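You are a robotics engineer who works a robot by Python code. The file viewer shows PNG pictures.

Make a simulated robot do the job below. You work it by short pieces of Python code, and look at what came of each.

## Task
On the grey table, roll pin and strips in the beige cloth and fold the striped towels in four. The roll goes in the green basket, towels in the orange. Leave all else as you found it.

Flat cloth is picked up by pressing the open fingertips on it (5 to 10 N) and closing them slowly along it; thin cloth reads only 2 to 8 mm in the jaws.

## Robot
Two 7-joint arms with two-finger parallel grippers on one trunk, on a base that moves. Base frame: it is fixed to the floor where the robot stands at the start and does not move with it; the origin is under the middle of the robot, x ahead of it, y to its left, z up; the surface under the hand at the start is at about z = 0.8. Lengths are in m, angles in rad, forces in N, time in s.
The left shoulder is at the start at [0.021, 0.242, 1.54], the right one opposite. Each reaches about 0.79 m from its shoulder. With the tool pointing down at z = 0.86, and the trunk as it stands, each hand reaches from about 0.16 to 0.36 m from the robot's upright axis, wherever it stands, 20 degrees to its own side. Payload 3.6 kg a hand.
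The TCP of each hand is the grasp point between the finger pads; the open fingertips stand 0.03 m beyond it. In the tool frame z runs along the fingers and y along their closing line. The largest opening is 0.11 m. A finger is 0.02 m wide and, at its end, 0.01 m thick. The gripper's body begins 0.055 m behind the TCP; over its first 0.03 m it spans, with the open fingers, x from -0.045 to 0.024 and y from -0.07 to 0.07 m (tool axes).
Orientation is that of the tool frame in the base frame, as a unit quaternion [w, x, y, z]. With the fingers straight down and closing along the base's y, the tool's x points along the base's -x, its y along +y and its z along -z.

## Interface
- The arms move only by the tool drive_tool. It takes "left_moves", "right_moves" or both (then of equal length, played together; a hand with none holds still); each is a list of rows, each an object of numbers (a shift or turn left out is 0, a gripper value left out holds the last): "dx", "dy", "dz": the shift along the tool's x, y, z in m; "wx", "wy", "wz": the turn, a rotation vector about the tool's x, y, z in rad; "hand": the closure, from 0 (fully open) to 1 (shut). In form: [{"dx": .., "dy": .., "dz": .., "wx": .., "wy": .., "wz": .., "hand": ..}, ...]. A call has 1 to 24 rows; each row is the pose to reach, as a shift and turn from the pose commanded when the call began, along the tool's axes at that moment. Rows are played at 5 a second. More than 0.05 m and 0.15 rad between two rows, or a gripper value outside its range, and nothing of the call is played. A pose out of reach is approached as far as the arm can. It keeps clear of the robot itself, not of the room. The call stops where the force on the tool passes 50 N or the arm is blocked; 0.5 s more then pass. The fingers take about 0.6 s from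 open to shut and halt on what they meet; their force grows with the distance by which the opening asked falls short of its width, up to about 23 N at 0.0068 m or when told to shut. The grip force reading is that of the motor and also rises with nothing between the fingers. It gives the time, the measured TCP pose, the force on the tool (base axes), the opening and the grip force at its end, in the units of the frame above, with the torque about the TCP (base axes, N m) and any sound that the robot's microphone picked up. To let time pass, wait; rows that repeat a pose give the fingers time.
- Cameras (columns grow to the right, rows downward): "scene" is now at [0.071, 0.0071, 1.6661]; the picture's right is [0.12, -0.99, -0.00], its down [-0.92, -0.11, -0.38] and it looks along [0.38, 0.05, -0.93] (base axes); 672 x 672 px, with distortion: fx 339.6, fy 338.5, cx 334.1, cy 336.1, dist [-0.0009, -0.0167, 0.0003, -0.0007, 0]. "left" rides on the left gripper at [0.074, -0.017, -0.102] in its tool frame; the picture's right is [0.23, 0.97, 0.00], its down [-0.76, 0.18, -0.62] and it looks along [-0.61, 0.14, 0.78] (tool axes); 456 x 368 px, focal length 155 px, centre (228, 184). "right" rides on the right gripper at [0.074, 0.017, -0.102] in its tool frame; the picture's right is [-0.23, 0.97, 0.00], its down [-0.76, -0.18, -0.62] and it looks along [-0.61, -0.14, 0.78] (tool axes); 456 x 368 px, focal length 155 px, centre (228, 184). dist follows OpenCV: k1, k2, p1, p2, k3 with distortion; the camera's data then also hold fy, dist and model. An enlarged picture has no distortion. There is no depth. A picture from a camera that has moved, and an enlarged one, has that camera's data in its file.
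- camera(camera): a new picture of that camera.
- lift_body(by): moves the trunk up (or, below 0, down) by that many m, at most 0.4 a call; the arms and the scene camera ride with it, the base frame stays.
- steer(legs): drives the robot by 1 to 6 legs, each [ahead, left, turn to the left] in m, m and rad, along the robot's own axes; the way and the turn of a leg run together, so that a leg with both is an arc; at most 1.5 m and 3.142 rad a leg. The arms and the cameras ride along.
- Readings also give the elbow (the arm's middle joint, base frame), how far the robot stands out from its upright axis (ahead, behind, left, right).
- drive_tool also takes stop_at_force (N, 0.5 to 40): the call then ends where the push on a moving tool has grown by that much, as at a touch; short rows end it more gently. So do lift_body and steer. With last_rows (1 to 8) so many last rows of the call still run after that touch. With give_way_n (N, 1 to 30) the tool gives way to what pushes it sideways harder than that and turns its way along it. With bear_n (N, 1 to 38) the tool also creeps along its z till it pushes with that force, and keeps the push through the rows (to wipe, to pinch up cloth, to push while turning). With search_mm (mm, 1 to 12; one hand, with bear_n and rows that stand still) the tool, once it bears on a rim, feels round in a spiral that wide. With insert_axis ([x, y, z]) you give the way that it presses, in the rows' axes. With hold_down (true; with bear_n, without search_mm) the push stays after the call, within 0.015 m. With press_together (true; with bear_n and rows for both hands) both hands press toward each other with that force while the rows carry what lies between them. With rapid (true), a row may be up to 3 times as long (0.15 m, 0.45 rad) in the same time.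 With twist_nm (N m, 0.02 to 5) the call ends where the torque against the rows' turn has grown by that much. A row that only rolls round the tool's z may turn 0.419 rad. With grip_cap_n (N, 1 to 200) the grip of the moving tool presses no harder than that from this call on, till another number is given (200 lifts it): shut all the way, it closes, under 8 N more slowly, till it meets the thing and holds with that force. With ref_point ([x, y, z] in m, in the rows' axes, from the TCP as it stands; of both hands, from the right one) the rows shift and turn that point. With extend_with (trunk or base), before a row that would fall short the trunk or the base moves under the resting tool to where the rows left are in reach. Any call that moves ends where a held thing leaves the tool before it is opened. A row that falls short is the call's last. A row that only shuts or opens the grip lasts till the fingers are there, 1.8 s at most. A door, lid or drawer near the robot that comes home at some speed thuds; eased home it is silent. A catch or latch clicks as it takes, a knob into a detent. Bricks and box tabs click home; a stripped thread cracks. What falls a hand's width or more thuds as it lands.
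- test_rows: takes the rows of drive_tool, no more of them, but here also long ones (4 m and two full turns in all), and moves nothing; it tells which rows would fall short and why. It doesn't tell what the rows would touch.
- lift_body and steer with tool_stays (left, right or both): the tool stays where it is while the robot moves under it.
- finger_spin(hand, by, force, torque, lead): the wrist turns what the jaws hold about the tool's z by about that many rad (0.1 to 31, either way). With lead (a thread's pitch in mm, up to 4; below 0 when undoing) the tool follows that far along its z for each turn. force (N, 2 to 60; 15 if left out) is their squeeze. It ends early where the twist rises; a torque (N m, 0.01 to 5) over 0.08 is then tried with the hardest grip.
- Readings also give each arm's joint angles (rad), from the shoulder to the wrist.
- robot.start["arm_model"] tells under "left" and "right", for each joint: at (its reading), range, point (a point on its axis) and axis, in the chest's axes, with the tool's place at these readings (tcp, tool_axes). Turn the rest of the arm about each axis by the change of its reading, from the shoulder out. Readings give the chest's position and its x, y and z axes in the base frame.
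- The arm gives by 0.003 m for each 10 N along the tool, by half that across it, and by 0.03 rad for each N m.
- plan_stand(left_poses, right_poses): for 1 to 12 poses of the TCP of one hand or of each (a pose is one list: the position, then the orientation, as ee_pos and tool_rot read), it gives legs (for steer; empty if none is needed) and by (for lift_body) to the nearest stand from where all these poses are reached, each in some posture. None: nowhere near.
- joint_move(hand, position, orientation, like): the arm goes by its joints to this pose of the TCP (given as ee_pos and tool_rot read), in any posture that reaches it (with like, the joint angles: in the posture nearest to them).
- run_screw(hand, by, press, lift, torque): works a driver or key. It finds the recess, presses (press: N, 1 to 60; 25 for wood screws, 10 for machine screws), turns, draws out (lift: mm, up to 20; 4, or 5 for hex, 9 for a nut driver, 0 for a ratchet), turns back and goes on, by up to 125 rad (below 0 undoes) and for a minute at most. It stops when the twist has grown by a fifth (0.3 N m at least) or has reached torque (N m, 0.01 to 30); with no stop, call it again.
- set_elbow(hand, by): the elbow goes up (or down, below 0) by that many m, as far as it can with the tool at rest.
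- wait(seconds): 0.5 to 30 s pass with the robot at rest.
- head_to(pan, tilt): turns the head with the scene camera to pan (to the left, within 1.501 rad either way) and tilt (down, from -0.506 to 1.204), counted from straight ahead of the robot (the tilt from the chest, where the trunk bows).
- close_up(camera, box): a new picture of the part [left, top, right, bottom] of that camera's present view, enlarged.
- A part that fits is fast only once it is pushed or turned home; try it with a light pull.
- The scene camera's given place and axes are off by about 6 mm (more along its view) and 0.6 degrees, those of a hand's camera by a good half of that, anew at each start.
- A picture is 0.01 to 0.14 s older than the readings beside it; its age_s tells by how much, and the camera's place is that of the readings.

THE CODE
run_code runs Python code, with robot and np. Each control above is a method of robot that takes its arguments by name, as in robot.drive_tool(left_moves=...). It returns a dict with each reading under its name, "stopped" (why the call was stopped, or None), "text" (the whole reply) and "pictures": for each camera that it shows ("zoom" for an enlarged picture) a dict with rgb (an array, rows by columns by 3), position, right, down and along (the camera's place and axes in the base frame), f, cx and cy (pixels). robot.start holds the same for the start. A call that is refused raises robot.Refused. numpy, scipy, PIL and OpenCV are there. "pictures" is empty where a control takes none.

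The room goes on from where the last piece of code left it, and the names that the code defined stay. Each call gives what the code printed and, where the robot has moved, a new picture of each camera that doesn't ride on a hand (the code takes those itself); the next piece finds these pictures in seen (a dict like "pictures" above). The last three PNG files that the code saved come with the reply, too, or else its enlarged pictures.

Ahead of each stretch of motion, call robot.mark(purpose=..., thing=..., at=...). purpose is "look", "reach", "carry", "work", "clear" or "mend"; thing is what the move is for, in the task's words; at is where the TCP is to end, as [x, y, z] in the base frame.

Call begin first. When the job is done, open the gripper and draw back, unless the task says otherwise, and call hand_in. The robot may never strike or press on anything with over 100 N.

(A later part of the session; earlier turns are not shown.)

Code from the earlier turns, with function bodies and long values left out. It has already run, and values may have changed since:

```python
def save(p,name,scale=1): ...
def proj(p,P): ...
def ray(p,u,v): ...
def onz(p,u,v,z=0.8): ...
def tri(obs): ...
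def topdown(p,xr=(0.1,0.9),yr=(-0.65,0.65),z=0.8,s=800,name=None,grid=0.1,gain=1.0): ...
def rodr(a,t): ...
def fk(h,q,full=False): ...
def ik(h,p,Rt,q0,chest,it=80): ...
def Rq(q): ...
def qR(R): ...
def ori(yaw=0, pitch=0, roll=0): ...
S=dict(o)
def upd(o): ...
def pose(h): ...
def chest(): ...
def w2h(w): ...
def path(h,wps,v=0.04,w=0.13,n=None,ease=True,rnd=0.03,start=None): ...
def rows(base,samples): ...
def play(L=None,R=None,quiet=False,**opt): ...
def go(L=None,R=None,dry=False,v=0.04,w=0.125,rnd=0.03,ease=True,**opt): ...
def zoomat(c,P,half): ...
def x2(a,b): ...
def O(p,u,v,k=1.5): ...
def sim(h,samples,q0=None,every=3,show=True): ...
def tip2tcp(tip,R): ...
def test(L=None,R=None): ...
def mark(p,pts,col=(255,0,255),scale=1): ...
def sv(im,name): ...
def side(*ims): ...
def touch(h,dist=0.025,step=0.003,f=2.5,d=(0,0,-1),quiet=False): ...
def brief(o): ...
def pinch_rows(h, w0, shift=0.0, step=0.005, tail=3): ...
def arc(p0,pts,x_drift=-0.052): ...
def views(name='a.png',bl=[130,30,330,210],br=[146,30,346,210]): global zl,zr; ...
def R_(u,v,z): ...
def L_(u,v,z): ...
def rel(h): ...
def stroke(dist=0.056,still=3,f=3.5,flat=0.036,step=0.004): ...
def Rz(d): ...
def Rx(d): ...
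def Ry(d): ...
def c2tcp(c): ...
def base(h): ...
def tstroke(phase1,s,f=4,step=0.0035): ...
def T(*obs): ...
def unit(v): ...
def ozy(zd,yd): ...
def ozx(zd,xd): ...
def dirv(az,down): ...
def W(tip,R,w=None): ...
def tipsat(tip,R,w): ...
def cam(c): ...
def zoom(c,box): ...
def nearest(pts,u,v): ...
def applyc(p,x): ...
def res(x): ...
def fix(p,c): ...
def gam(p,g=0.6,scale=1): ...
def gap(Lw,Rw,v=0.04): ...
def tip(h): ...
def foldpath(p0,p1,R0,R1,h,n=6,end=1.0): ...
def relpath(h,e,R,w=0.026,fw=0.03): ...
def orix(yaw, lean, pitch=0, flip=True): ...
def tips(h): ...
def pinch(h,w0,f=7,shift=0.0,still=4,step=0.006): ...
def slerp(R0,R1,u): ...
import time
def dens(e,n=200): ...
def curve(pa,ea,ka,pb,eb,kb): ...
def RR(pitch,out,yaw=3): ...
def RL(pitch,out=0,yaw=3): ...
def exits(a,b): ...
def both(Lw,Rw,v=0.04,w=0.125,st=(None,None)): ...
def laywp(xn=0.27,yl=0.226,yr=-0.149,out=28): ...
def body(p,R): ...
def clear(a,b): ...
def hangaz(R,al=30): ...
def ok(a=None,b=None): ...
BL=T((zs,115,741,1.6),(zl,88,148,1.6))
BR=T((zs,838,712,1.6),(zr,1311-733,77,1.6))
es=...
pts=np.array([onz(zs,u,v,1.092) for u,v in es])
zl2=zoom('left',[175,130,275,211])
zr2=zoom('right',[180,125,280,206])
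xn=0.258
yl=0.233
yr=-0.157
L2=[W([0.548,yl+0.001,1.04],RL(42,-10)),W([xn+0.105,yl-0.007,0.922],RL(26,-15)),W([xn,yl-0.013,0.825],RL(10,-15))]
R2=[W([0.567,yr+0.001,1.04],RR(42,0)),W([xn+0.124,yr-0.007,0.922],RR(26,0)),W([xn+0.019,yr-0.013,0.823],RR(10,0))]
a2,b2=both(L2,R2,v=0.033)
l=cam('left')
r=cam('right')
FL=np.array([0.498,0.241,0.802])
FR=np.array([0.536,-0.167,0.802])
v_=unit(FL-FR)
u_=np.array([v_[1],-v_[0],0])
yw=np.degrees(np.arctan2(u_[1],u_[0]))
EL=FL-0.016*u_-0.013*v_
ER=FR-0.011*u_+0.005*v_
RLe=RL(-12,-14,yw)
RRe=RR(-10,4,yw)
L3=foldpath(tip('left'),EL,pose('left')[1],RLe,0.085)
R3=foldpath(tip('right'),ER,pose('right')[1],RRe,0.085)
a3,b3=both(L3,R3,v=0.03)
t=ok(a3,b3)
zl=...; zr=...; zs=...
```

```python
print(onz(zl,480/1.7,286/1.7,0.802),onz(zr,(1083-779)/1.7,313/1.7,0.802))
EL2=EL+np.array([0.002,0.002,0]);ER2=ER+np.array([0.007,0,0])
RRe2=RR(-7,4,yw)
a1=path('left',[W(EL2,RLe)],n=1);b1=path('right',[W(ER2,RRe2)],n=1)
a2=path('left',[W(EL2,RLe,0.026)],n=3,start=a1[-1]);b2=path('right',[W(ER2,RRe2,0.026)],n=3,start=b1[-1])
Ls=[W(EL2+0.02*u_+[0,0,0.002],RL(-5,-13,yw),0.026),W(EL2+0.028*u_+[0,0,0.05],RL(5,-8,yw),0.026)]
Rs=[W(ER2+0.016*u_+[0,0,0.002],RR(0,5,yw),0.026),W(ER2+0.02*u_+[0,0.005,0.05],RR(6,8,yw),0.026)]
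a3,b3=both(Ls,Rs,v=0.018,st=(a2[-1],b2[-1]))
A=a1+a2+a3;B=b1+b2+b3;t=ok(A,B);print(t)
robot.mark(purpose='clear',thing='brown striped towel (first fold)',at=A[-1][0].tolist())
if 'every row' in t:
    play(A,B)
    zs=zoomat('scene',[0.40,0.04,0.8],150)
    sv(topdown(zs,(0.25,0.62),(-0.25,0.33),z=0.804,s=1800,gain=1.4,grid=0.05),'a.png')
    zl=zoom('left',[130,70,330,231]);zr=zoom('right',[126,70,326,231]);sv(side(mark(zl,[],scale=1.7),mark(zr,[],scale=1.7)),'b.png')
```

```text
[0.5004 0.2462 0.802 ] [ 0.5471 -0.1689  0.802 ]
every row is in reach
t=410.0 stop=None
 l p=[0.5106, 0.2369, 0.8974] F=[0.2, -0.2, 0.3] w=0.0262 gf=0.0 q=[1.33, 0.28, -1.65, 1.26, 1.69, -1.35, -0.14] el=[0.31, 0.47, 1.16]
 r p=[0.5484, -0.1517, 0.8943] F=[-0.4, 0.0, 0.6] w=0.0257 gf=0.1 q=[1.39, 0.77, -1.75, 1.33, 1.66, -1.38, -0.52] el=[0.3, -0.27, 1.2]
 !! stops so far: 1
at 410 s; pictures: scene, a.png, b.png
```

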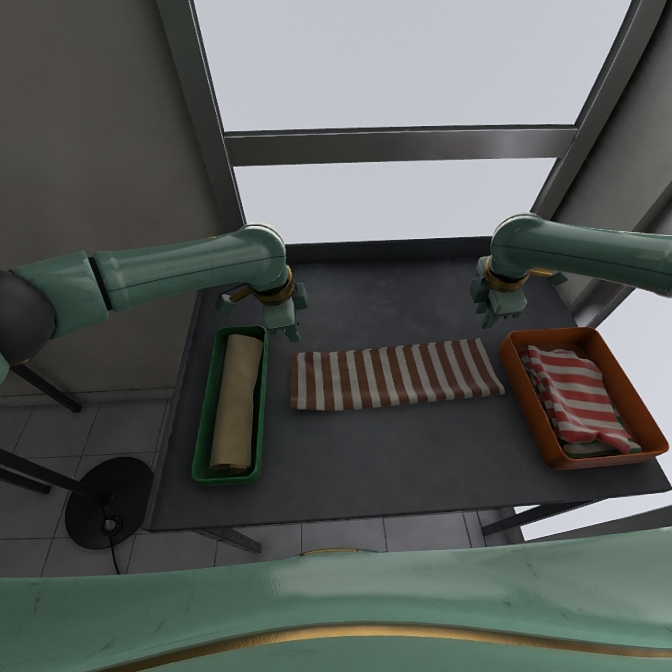

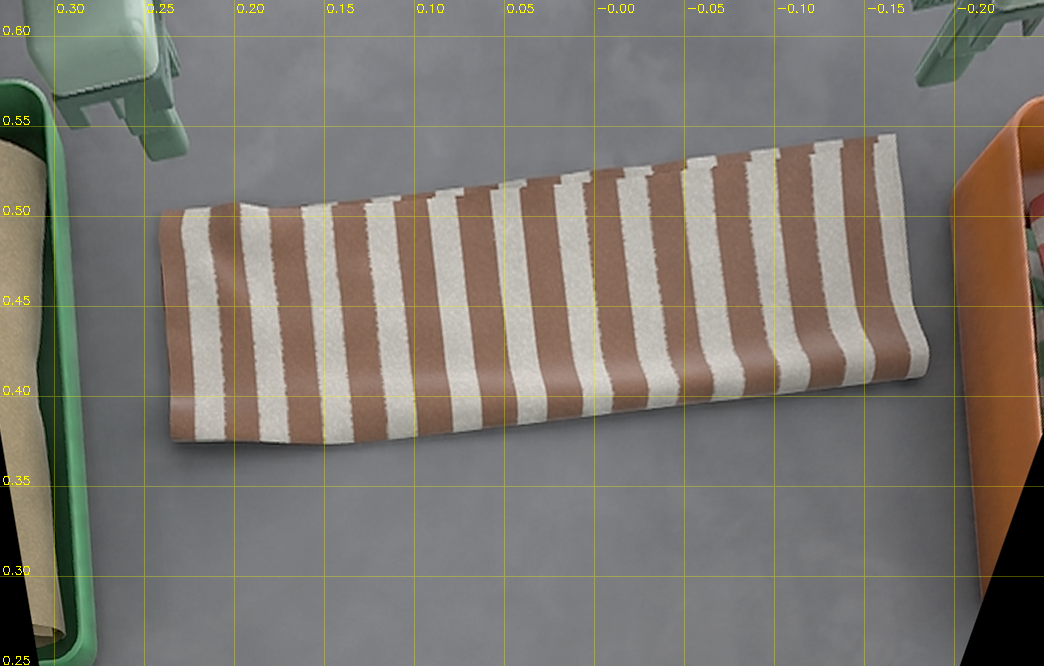

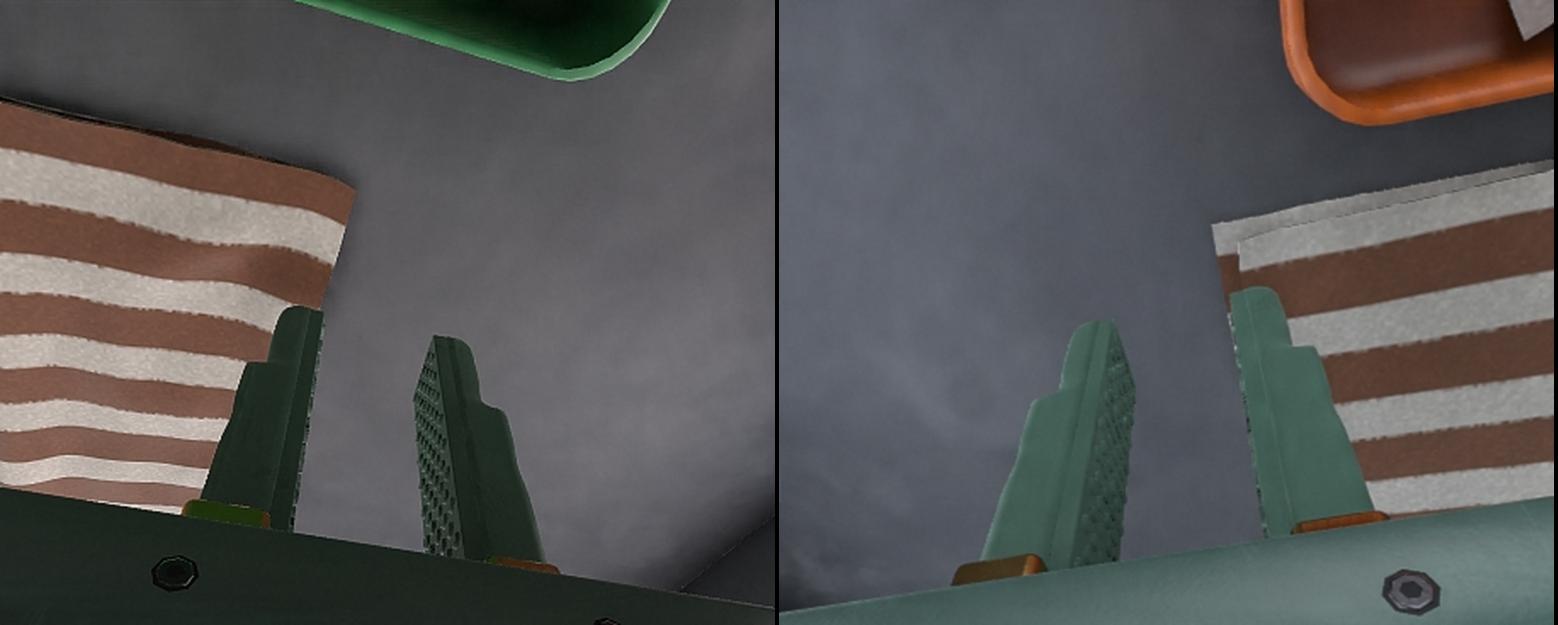

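```python
Rp=orix(5,30);M0=np.array([0.472,0.0365,0.803])
Lw=[W([0.44,0.30,1.0],RL(28,0,yw),0.06)];Rw=[W([0.50,-0.05,0.895],slerp(pose('right')[1],Rp,0.6),0.06),W(M0+[0.005,0.003,0.004]-0.03*Rp[:,2],Rp,0.07)]
a,b=both(Lw,Rw);t=ok(a,b);print(t)
robot.mark(purpose='reach',thing='brown striped towel (middle)',at=Rw[-1][0].tolist())
if 'every row' in t: play(a,b)
zr=zoom('right',[146,70,346,231])
Mt=M0+[0.009,0.005,0.005]
pts=[M0,M0+[0.03,0.003,0],M0+[-0.03,-0.003,0]]+tipsat(Mt,Rp,0.07)
r=cam('right')
sv(side(mark(r,pts,scale=2),mark(zr,pts,scale=1.8)),'a.png')
```

```text
every row is in reach
t=413.6 stop=None
 l p=[0.4259, 0.2977, 1.0267] F=[0.4, -0.4, 0.1] w=0.0591 gf=0.0 q=[1.61, 0.61, -1.78, 2.14, 1.44, -1.7, 0.59] el=[0.28, 0.57, 1.25]
 r p=[0.4479, 0.0371, 0.859] F=[-0.9, -0.7, 0.6] w=0.0705 gf=0.1 q=[1.31, 0.59, -1.97, 1.87, 0.87, -1.32, -1.08] el=[0.32, -0.22, 1.16]
 !! stops so far: 1
at 414 s; pictures: scene, a.png
```

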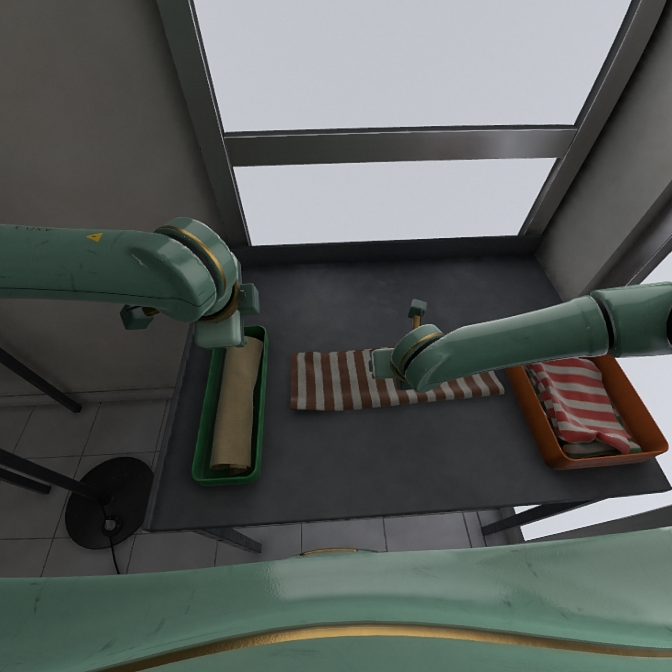

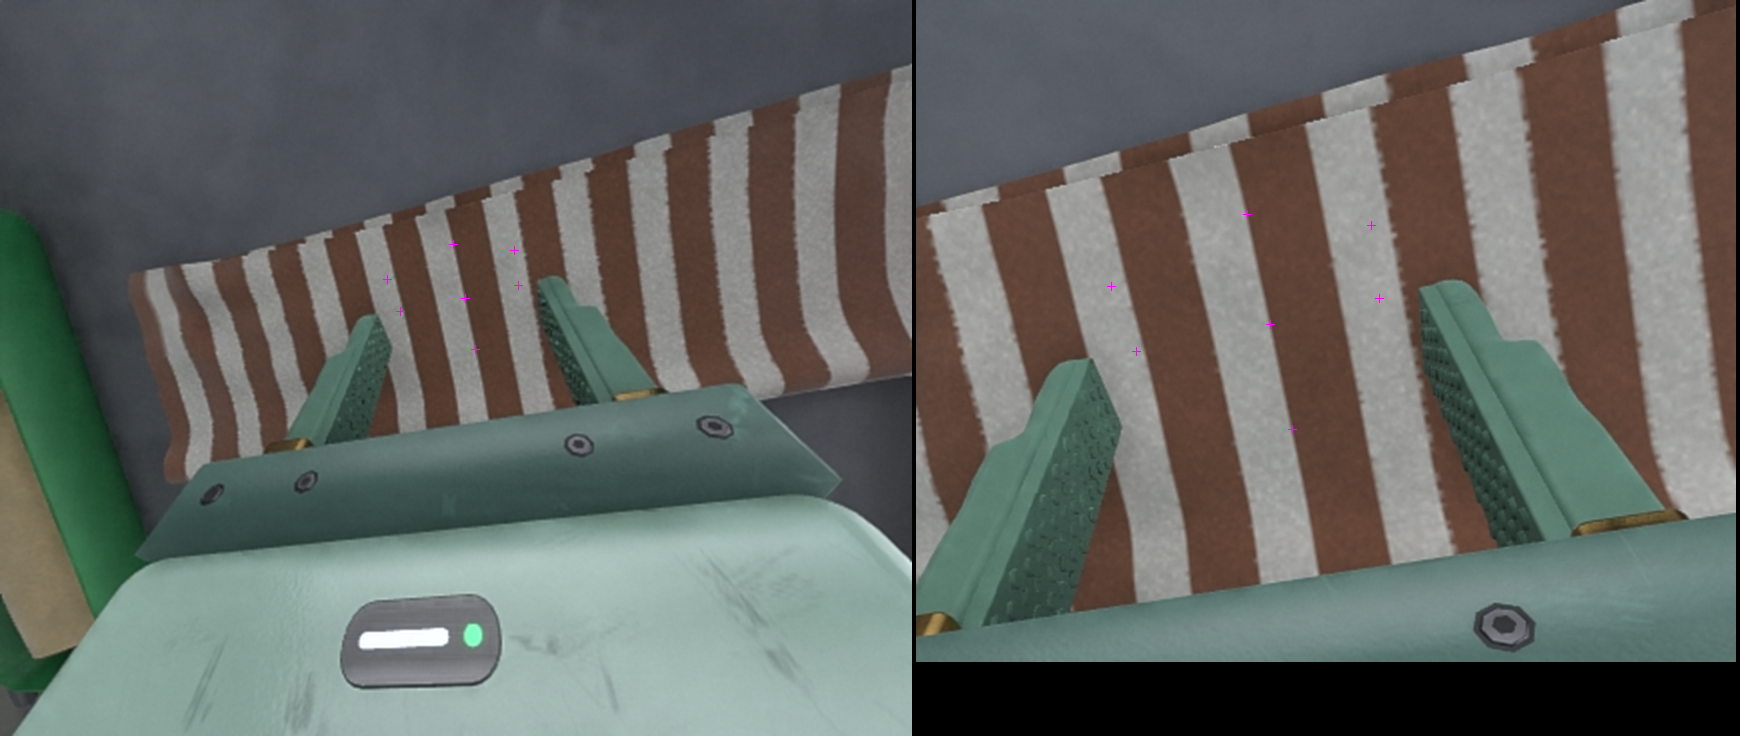

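```python
Mt=np.array([0.480,0.0405,0.8115])
robot.mark(purpose='reach',thing='brown striped towel (middle)',at=tip2tcp(Mt,Rp).tolist())
go(R=[W(Mt,Rp,0.0705)],v=0.02,quiet=True)
touch('right',0.012,0.002,2.5,quiet=True)
p,R=pose('right');ax=(R.T@np.array([0,0,-1.])).tolist()
play(R=[(p,R,None)]*3,bear_n=8,insert_axis=ax,quiet=True)
p,R=base('right')
sm=[(p,R,w2h(w)) for w in (0.063,0.055,0.047,0.039,0.031,0.023,0.015)]+[(p,R,1.0)]*2
play(R=sm,bear_n=8,insert_axis=ax,grip_cap_n=200)
zr=zoom('right',[166,80,326,209]);r=cam('right')
sv(side(gam(zr,0.6,1.8),gam(r,0.6,1.8)),'a.png')
```

```text
t=415.8 stop=stopped in row 5 (right hand): the force on the tool changed by as much as was asked; the commanded pose now lies on the row's line, as far along as the tool got
 l p=[0.4257, 0.2977, 1.0266] F=[0.4, -0.4, 0.4] w=0.0591 gf=0.1 q=[1.61, 0.61, -1.78, 2.14, 1.44, -1.7, 0.59] el=[0.28, 0.57, 1.25]
 r p=[0.4654, 0.0393, 0.8339] F=[-1.3, -0.8, 2.6] w=0.0705 gf=0.1 q=[1.26, 0.55, -1.97, 1.74, 0.81, -1.22, -1.13] el=[0.32, -0.21, 1.15]
 !! stops so far: 1
 !! stopped in row 5 (right hand): the force on the tool changed by as much as was asked; the commanded pose now lies on the row's line, as far along as the tool got
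t=424.8 stop=None
 l p=[0.4254, 0.2978, 1.0267] F=[0.3, 0.0, 0.4] w=0.0591 gf=0.1 q=[1.61, 0.61, -1.78, 2.14, 1.44, -1.7, 0.59] el=[0.28, 0.57, 1.25]
 r p=[0.4647, 0.0394, 0.8333] F=[-1.7, -1.3, 6.9] w=0.0065 gf=5.8 q=[1.26, 0.55, -1.97, 1.74, 0.8, -1.23, -1.12] el=[0.32, -0.21, 1.15]
 !! stops so far: 1
at 425 s; pictures: scene, a.png
```

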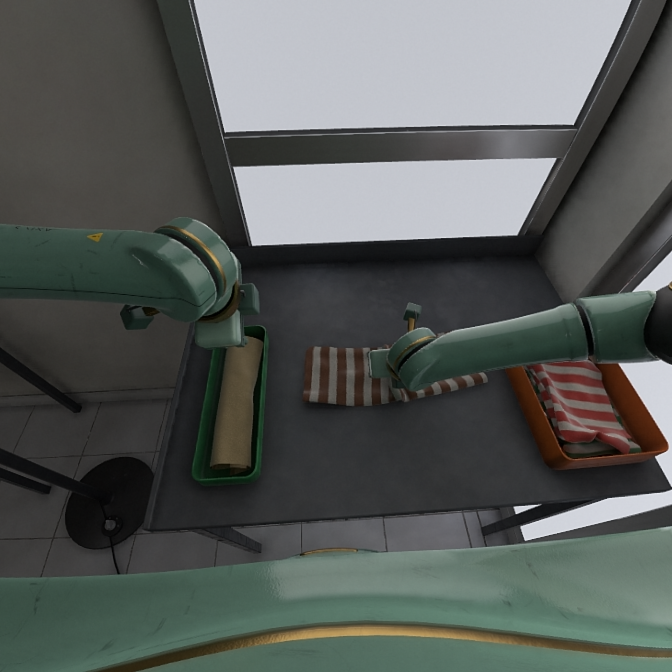

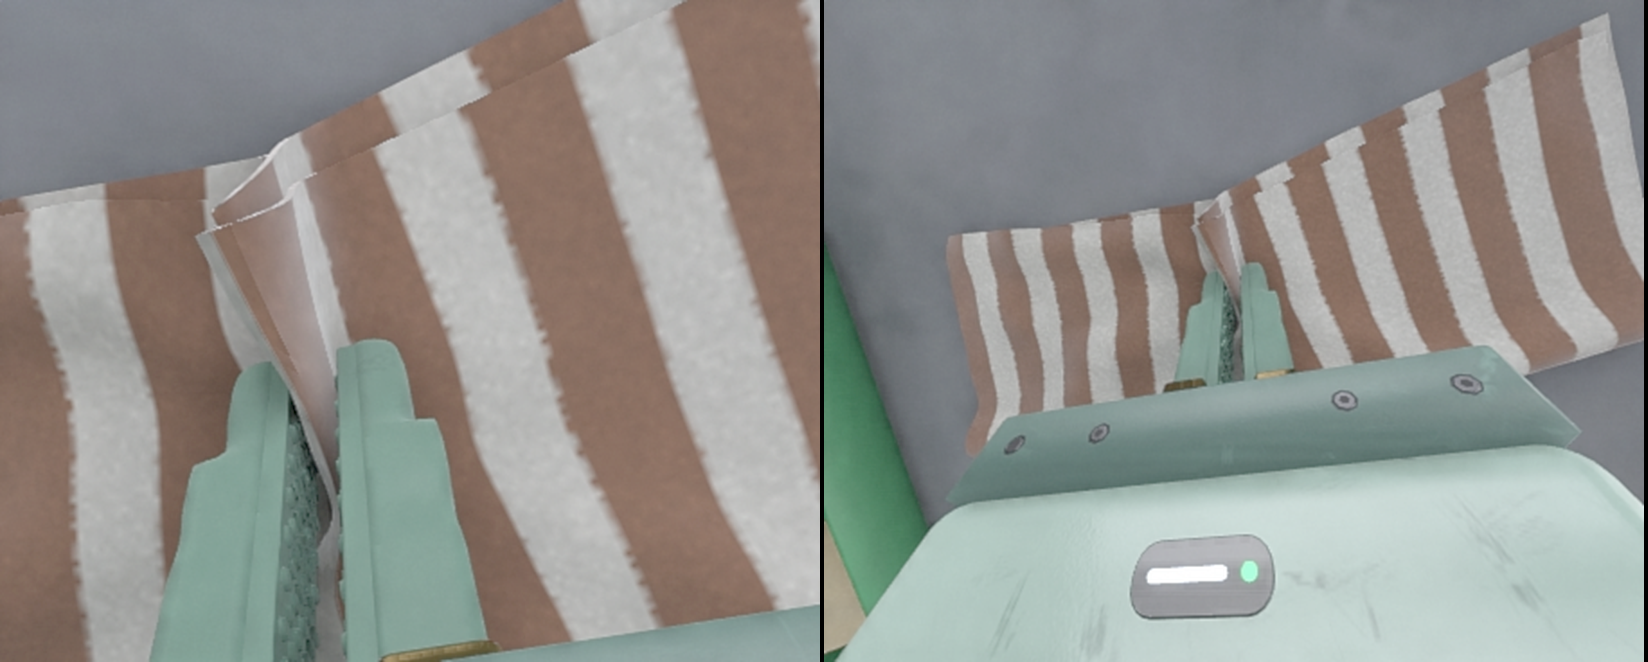

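```python
t0=tip('right');Rb=orix(-86,30,30)
robot.mark(purpose='work',thing='brown striped towel (second fold)',at=tip2tcp([0.49,0.01,1.05],Rp).tolist())
p,R=pose('right')
play(R=[(p+[0,0,0.002],R,1.0),(p+[0,0,0.005],R,1.0),(p+[0,0,0.012],R,1.0)],grip_cap_n=200)
if S['right_grip_width']<0.008 and S['right_grip_width']>0.002:
    go(R=[W(t0+[0,0,0.15],Rp),W([0.495,0.0,1.06],slerp(Rp,Rb,0.35))],v=0.035)
time.sleep(2.5)
zs=zoomat('scene',[0.48,0.01,0.96],60);zr=zoom('right',[150,40,350,201])
sv(side(gam(zs,0.6,1.2),gam(zr,0.6,2)),'a.png')
```

```text
t=426.0 stop=None
 l p=[0.4259, 0.2977, 1.0267] F=[0.3, -0.4, 0.3] w=0.0591 gf=0.0 q=[1.61, 0.61, -1.78, 2.14, 1.44, -1.7, 0.59] el=[0.28, 0.57, 1.25]
 r p=[0.465, 0.0387, 0.8427] F=[-1.2, -0.4, 1.0] w=0.0035 gf=23.4 q=[1.28, 0.56, -1.96, 1.77, 0.83, -1.24, -1.13] el=[0.32, -0.22, 1.15]
 !! stops so far: 1
t=428.5 stop=None
 l p=[0.4259, 0.2976, 1.0265] F=[0.1, -0.2, 0.5] w=0.0591 gf=0.1 q=[1.61, 0.61, -1.78, 2.14, 1.44, -1.7, 0.59] el=[0.28, 0.57, 1.25]
 r p=[0.4754, 0.0037, 1.084] F=[-0.9, -0.7, 0.2] w=0.0035 gf=22.5 q=[1.76, 0.71, -1.8, 2.18, 1.49, -1.86, -0.45] el=[0.32, -0.25, 1.29]
 !! stops so far: 1
at 430 s; pictures: scene, a.png
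```

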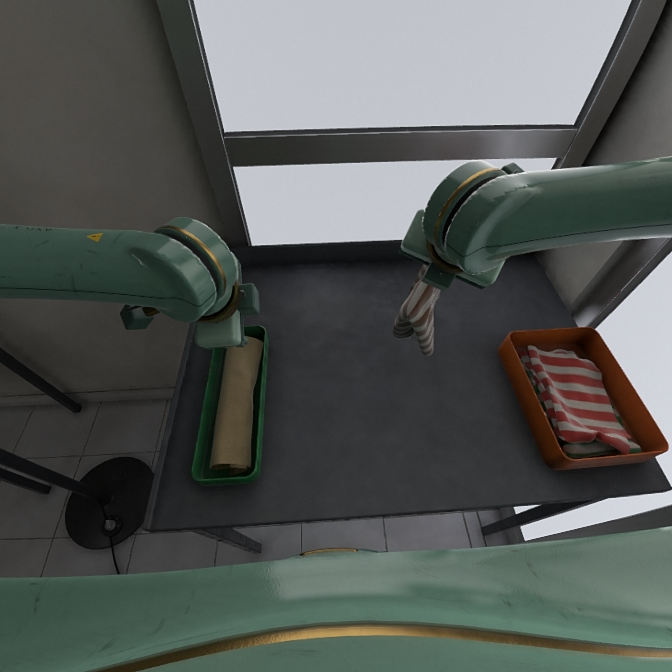

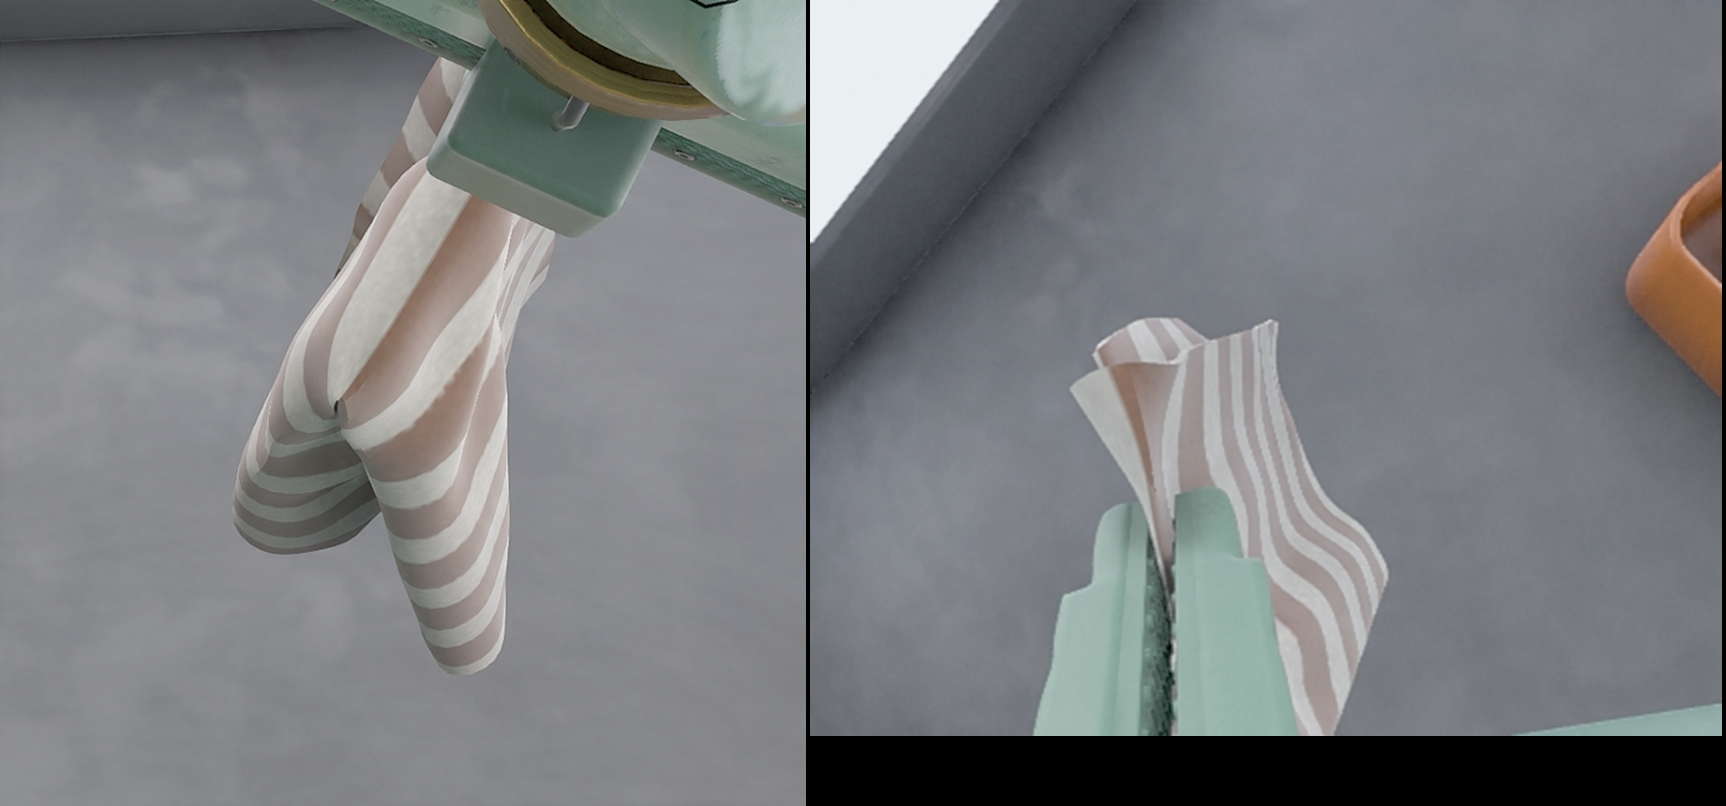

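```python
Rb=orix(-86,30,34)
Rw=[W([0.545,-0.16,1.085],slerp(Rp,Rb,0.72)),W([0.578,-0.312,1.06],Rb)]
b=path('right',Rw,0.035,0.11);q,_=sim('right',b,every=4);t=ok(None,b);print(t);print(np.round(body(*b[-1][:2]).min(0),3),np.round(body(*b[-1][:2]).max(0),3))
robot.mark(purpose='carry',thing='brown striped towel',at=tip2tcp([0.325,-0.33,0.853],orix(-86,30,21)).tolist())
if 'every row' in t: play(None,b)
time.sleep(2.5)
zs=zoom('scene',[480,220,620,360]);zr=zoom('right',[190,60,370,215])
sv(side(gam(zs,0.55,1.2),gam(zr,0.55,2)),'a.png')
```

```text
r 0 [ 0.481 -0.012  1.086] el [ 0.31 -0.26  1.29] q [ 1.76  0.75 -1.81  2.18  1.48 -1.86 -0.42] err 0.0000
r 4 [ 0.514 -0.111  1.101] el [ 0.27 -0.31  1.28] q [ 1.77  0.96 -1.8   2.12  1.39 -1.85 -0.27] err 0.0000
r 8 [ 0.546 -0.227  1.093] el [ 0.23 -0.34  1.27] q [ 1.73  1.12 -1.79  1.93  1.27 -1.72 -0.19] err 0.0000
r 11 [ 0.563 -0.297  1.081] el [ 0.22 -0.35  1.27] q [ 1.69  1.16 -1.78  1.75  1.22 -1.6  -0.17] err 0.0000
every row is in reach
[ 0.403 -0.332  1.039] [ 0.605 -0.139  1.277]
t=432.7 stop=None
 l p=[0.4259, 0.2974, 1.0266] F=[0.2, -0.1, 0.5] w=0.0591 gf=0.0 q=[1.61, 0.61, -1.78, 2.14, 1.44, -1.7, 0.59] el=[0.28, 0.57, 1.25]
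 r p=[0.5637, -0.2971, 1.0803] F=[-0.9, -0.1, 0.6] w=0.0035 gf=22.5 q=[1.69, 1.16, -1.79, 1.74, 1.21, -1.59, -0.17] el=[0.22, -0.35, 1.27]
 !! stops so far: 1
at 434 s; pictures: scene, a.png
```

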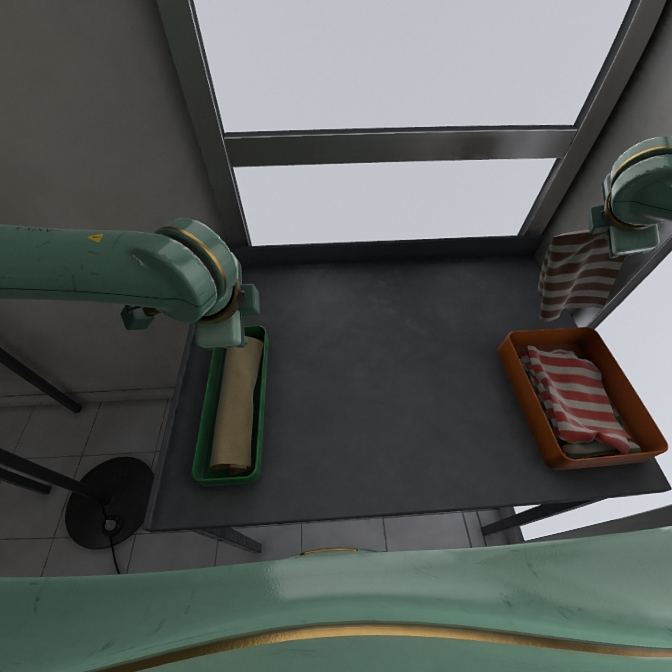

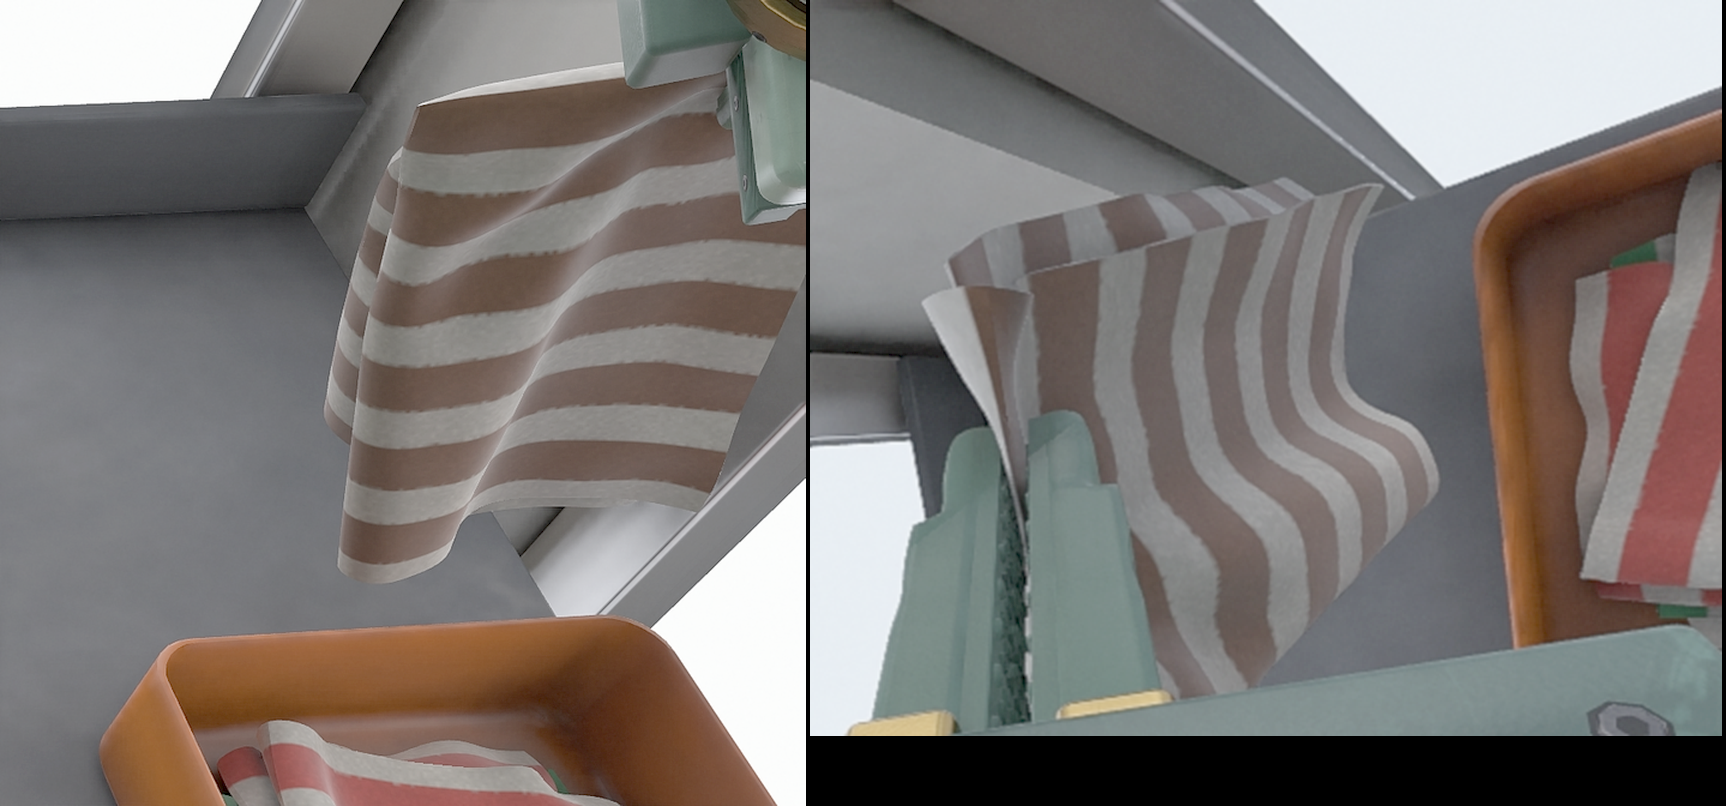

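```python
c1=T((zs,698,512,1.2),(zr,1383-810,186,2));c2=T((zs,365,582,1.2),(zr,1438-810,480,2));c3=T((zs,470,515,1.2),(zr,1345-810,385,2))
print(tip('right'))
for uv in ((1485,225),(1520,640)): print(onz(zr,(uv[0]-810)/2,uv[1]/2,0.855))
for uv in ((170,645),(620,617)): print(onz(zs,uv[0]/1.2,uv[1]/1.2,0.855))
```

```text
[ 0.5494 -0.3844  0.901 ] [0.0024 0.0024]
[ 0.5464 -0.2861  0.8617] [0.0034 0.0034]
[ 0.5723 -0.3273  0.8724] [0.0011 0.0011]
[ 0.5791 -0.3119  1.0593]
[ 0.5267 -0.3751  0.855 ]
[ 0.52   -0.2254  0.855 ]
[ 0.5249 -0.2081  0.855 ]
[ 0.5396 -0.3789  0.855 ]
at 434 s; pictures: none, as the robot has not moved
```

```python
def Rl_(yaw,pit): return Rz(yaw+86)@orix(-86,30,pit)
lay=[W([0.582,-0.277,1.008],Rl_(-82,35)),W([0.52,-0.286,0.998],Rl_(-80,38)),W([0.465,-0.298,0.978],Rl_(-79,38)),W([0.415,-0.309,0.948],Rl_(-78,35)),W([0.375,-0.318,0.915],Rl_(-78,31)),W([0.342,-0.326,0.88],Rl_(-78,26)),W([0.327,-0.33,0.857],Rl_(-78,24))]
b=path('right',lay,0.022,rnd=0.015);t=ok(None,b);print(t,len(b));sim('right',b,every=5)
if 'every row' in t: play(None,b)
zs=zoomat('scene',[0.42,-0.30,0.83],85);r=cam('right')
sv(side(gam(zs,0.6,1.2),gam(r,0.6,2)),'a.png')
sv(topdown(zs,(0.25,0.57),(-0.44,-0.17),z=0.838,s=3000,gain=1.6,grid=0.05),'c.png')
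```

```text
every row is in reach 20
r 0 [ 0.564 -0.291  1.071] el [ 0.23 -0.35  1.26] q [ 1.67  1.15 -1.8   1.75  1.19 -1.57 -0.16] err 0.0002
r 5 [ 0.52  -0.27   1.021] el [ 0.2  -0.36  1.25] q [ 1.56  1.23 -1.86  1.95  0.95 -1.51 -0.  ] err 0.0000
r 10 [ 0.426 -0.29   0.986] el [ 0.13 -0.39  1.25] q [ 1.46  1.47 -1.95  2.21  0.71 -1.46  0.08] err 0.0000
r 15 [ 0.347 -0.308  0.924] el [ 0.1  -0.4   1.24] q [ 1.33  1.55 -2.08  2.24  0.55 -1.4   0.12] err 0.0000
r 19 [ 0.314 -0.317  0.88 ] el [ 0.11 -0.39  1.24] q [ 1.25  1.51 -2.15  2.18  0.49 -1.36  0.17] err 0.0001
t=438.1 stop=None
 l p=[0.4258, 0.2975, 1.0266] F=[0.3, -0.1, 0.5] w=0.0591 gf=0.0 q=[1.61, 0.61, -1.78, 2.14, 1.44, -1.7, 0.59] el=[0.28, 0.57, 1.25]
 r p=[0.314, -0.3176, 0.8798] F=[-0.4, -0.4, 0.6] w=0.0035 gf=23.1 q=[1.14, 1.51, -2.04, 2.18, 0.49, -1.36, 0.17] el=[0.11, -0.4, 1.23]
 !! stops so far: 1
at 438 s; pictures: scene, a.png, c.png
```

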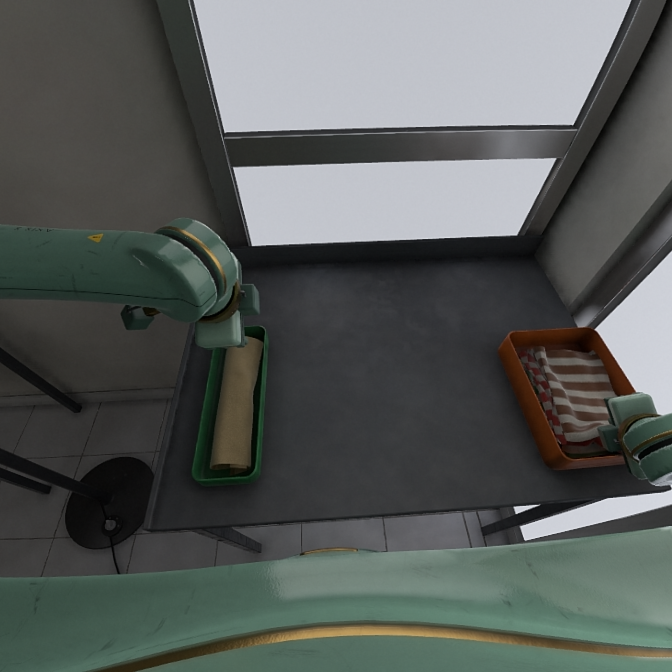

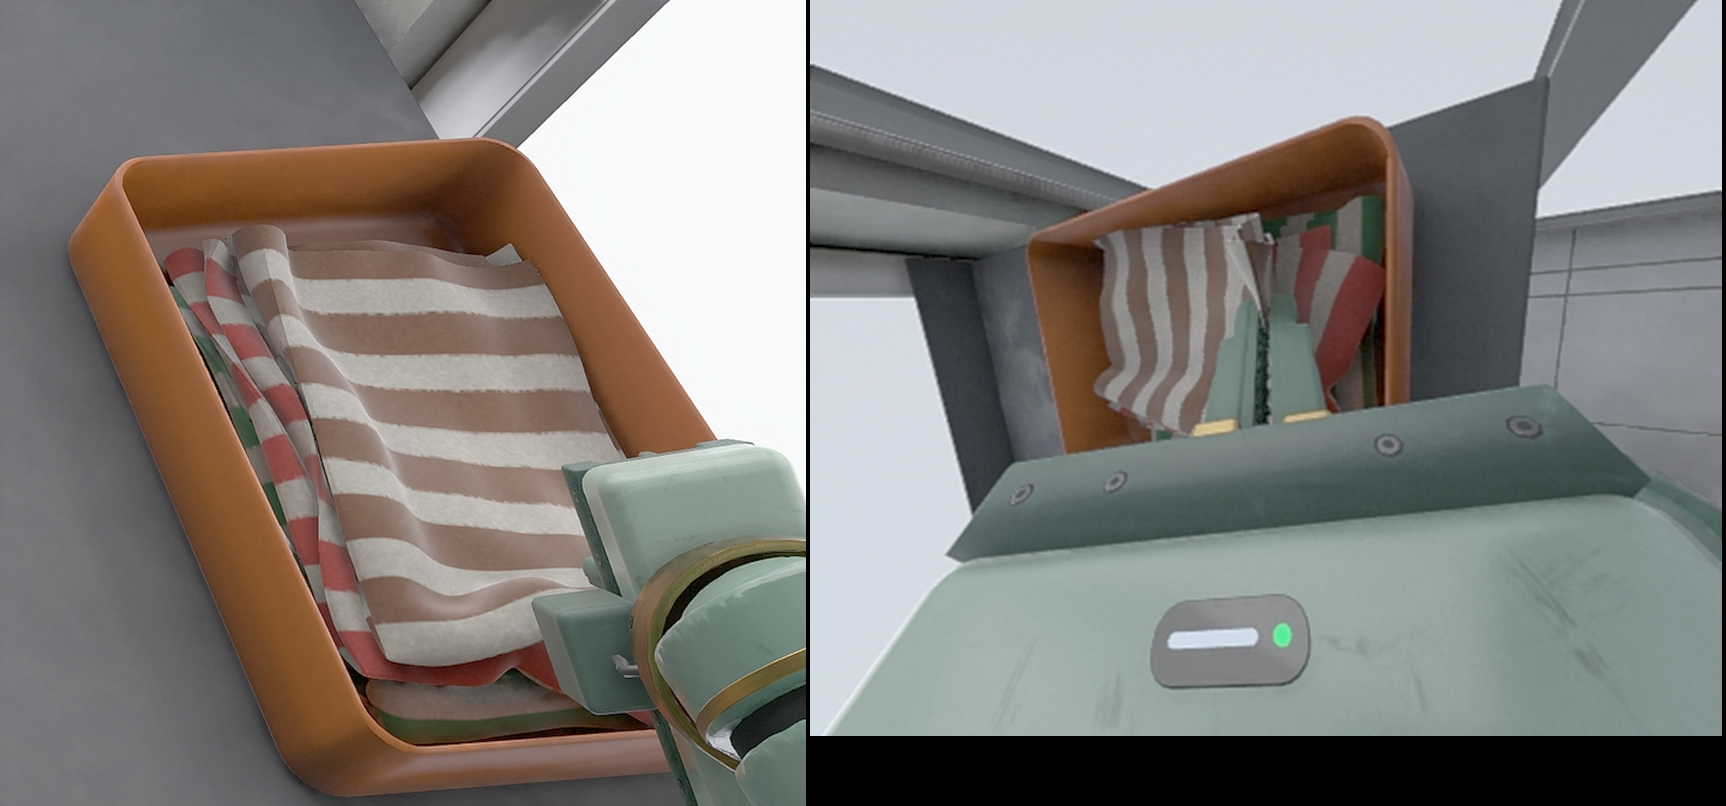

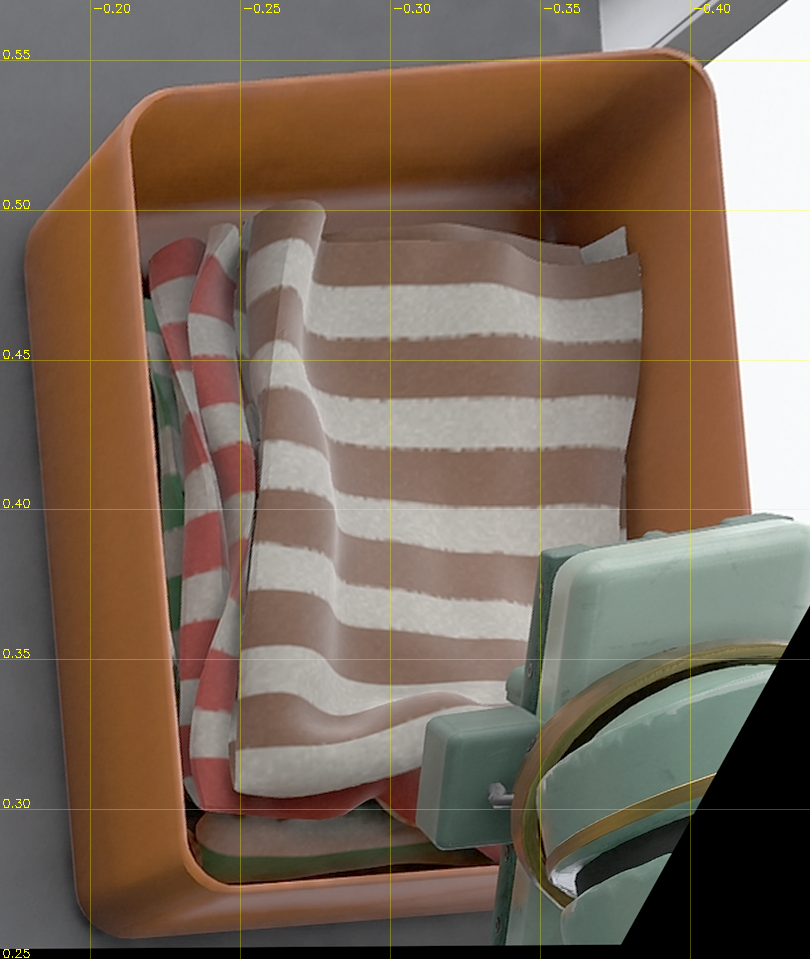

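```python
Re=Rl_(-78,24)
b1=path('right',[W([0.323,-0.329,0.851],Re)],n=2)
b2=path('right',[W([0.323,-0.329,0.851],Re,0.022)],n=3,start=b1[-1])
b3=path('right',[W([0.311,-0.33,0.861],Re,0.022),W([0.298,-0.33,0.878],Re,0.022),W([0.298,-0.315,0.91],Re,0.03)],v=0.014,rnd=0.008,start=b2[-1])
b4=path('right',[W([0.35,-0.25,0.98],Rl_(-78,24),0.06)],start=b3[-1])
B=b1+b2+b3+b4;t=ok(None,B);print(t,len(B));sim('right',B,every=4)
robot.mark(purpose='clear',thing='brown striped towel',at=B[-1][0].tolist())
if 'every row' in t: play(None,B)
zs=zoomat('scene',[0.42,-0.30,0.83],85);r=cam('right');zr=zoomat('right',[0.40,-0.305,0.83],90)
sv(side(gam(zs,0.6,1.2),gam(zr,0.6,2)),'a.png')
sv(topdown(zr,(0.25,0.57),(-0.44,-0.17),z=0.838,s=3000,gain=1.6,grid=0.05),'c.png')
```

```text
right hand would fall short: row 14, 15 (row 14: joint 4 at its end (1 is at the shoulder); short by 0.008 m and 0.0 rad; the last pose is in reach with the trunk moved by 0.05 m; with extend_with the robot looks for a place from which the rows are in reach) 15
r 0 [ 0.312 -0.317  0.877] el [ 0.11 -0.39  1.23] q [ 1.13  1.51 -2.05  2.17  0.48 -1.36  0.18] err 0.0000
r 4 [ 0.31  -0.316  0.874] el [ 0.11 -0.39  1.23] q [ 1.13  1.5  -2.05  2.17  0.47 -1.36  0.19] err 0.0000
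r 8 [ 0.285 -0.311  0.914] el [ 0.07 -0.4   1.25] q [ 1.15  1.64 -2.03  2.34  0.49 -1.42  0.14] err 0.0000
r 12 [ 0.311 -0.268  0.969] el [ 0.09 -0.4   1.25] q [ 1.25  1.61 -1.9   2.49  0.81 -1.69  0.13] err 0.0002
r 14 [ 0.337 -0.237  1.003] el [ 0.12 -0.39  1.23] q [ 0.89  1.48 -1.34  2.49  1.09 -1.92  0.17] err 0.0095
at 438 s; pictures: scene, a.png, c.png
```

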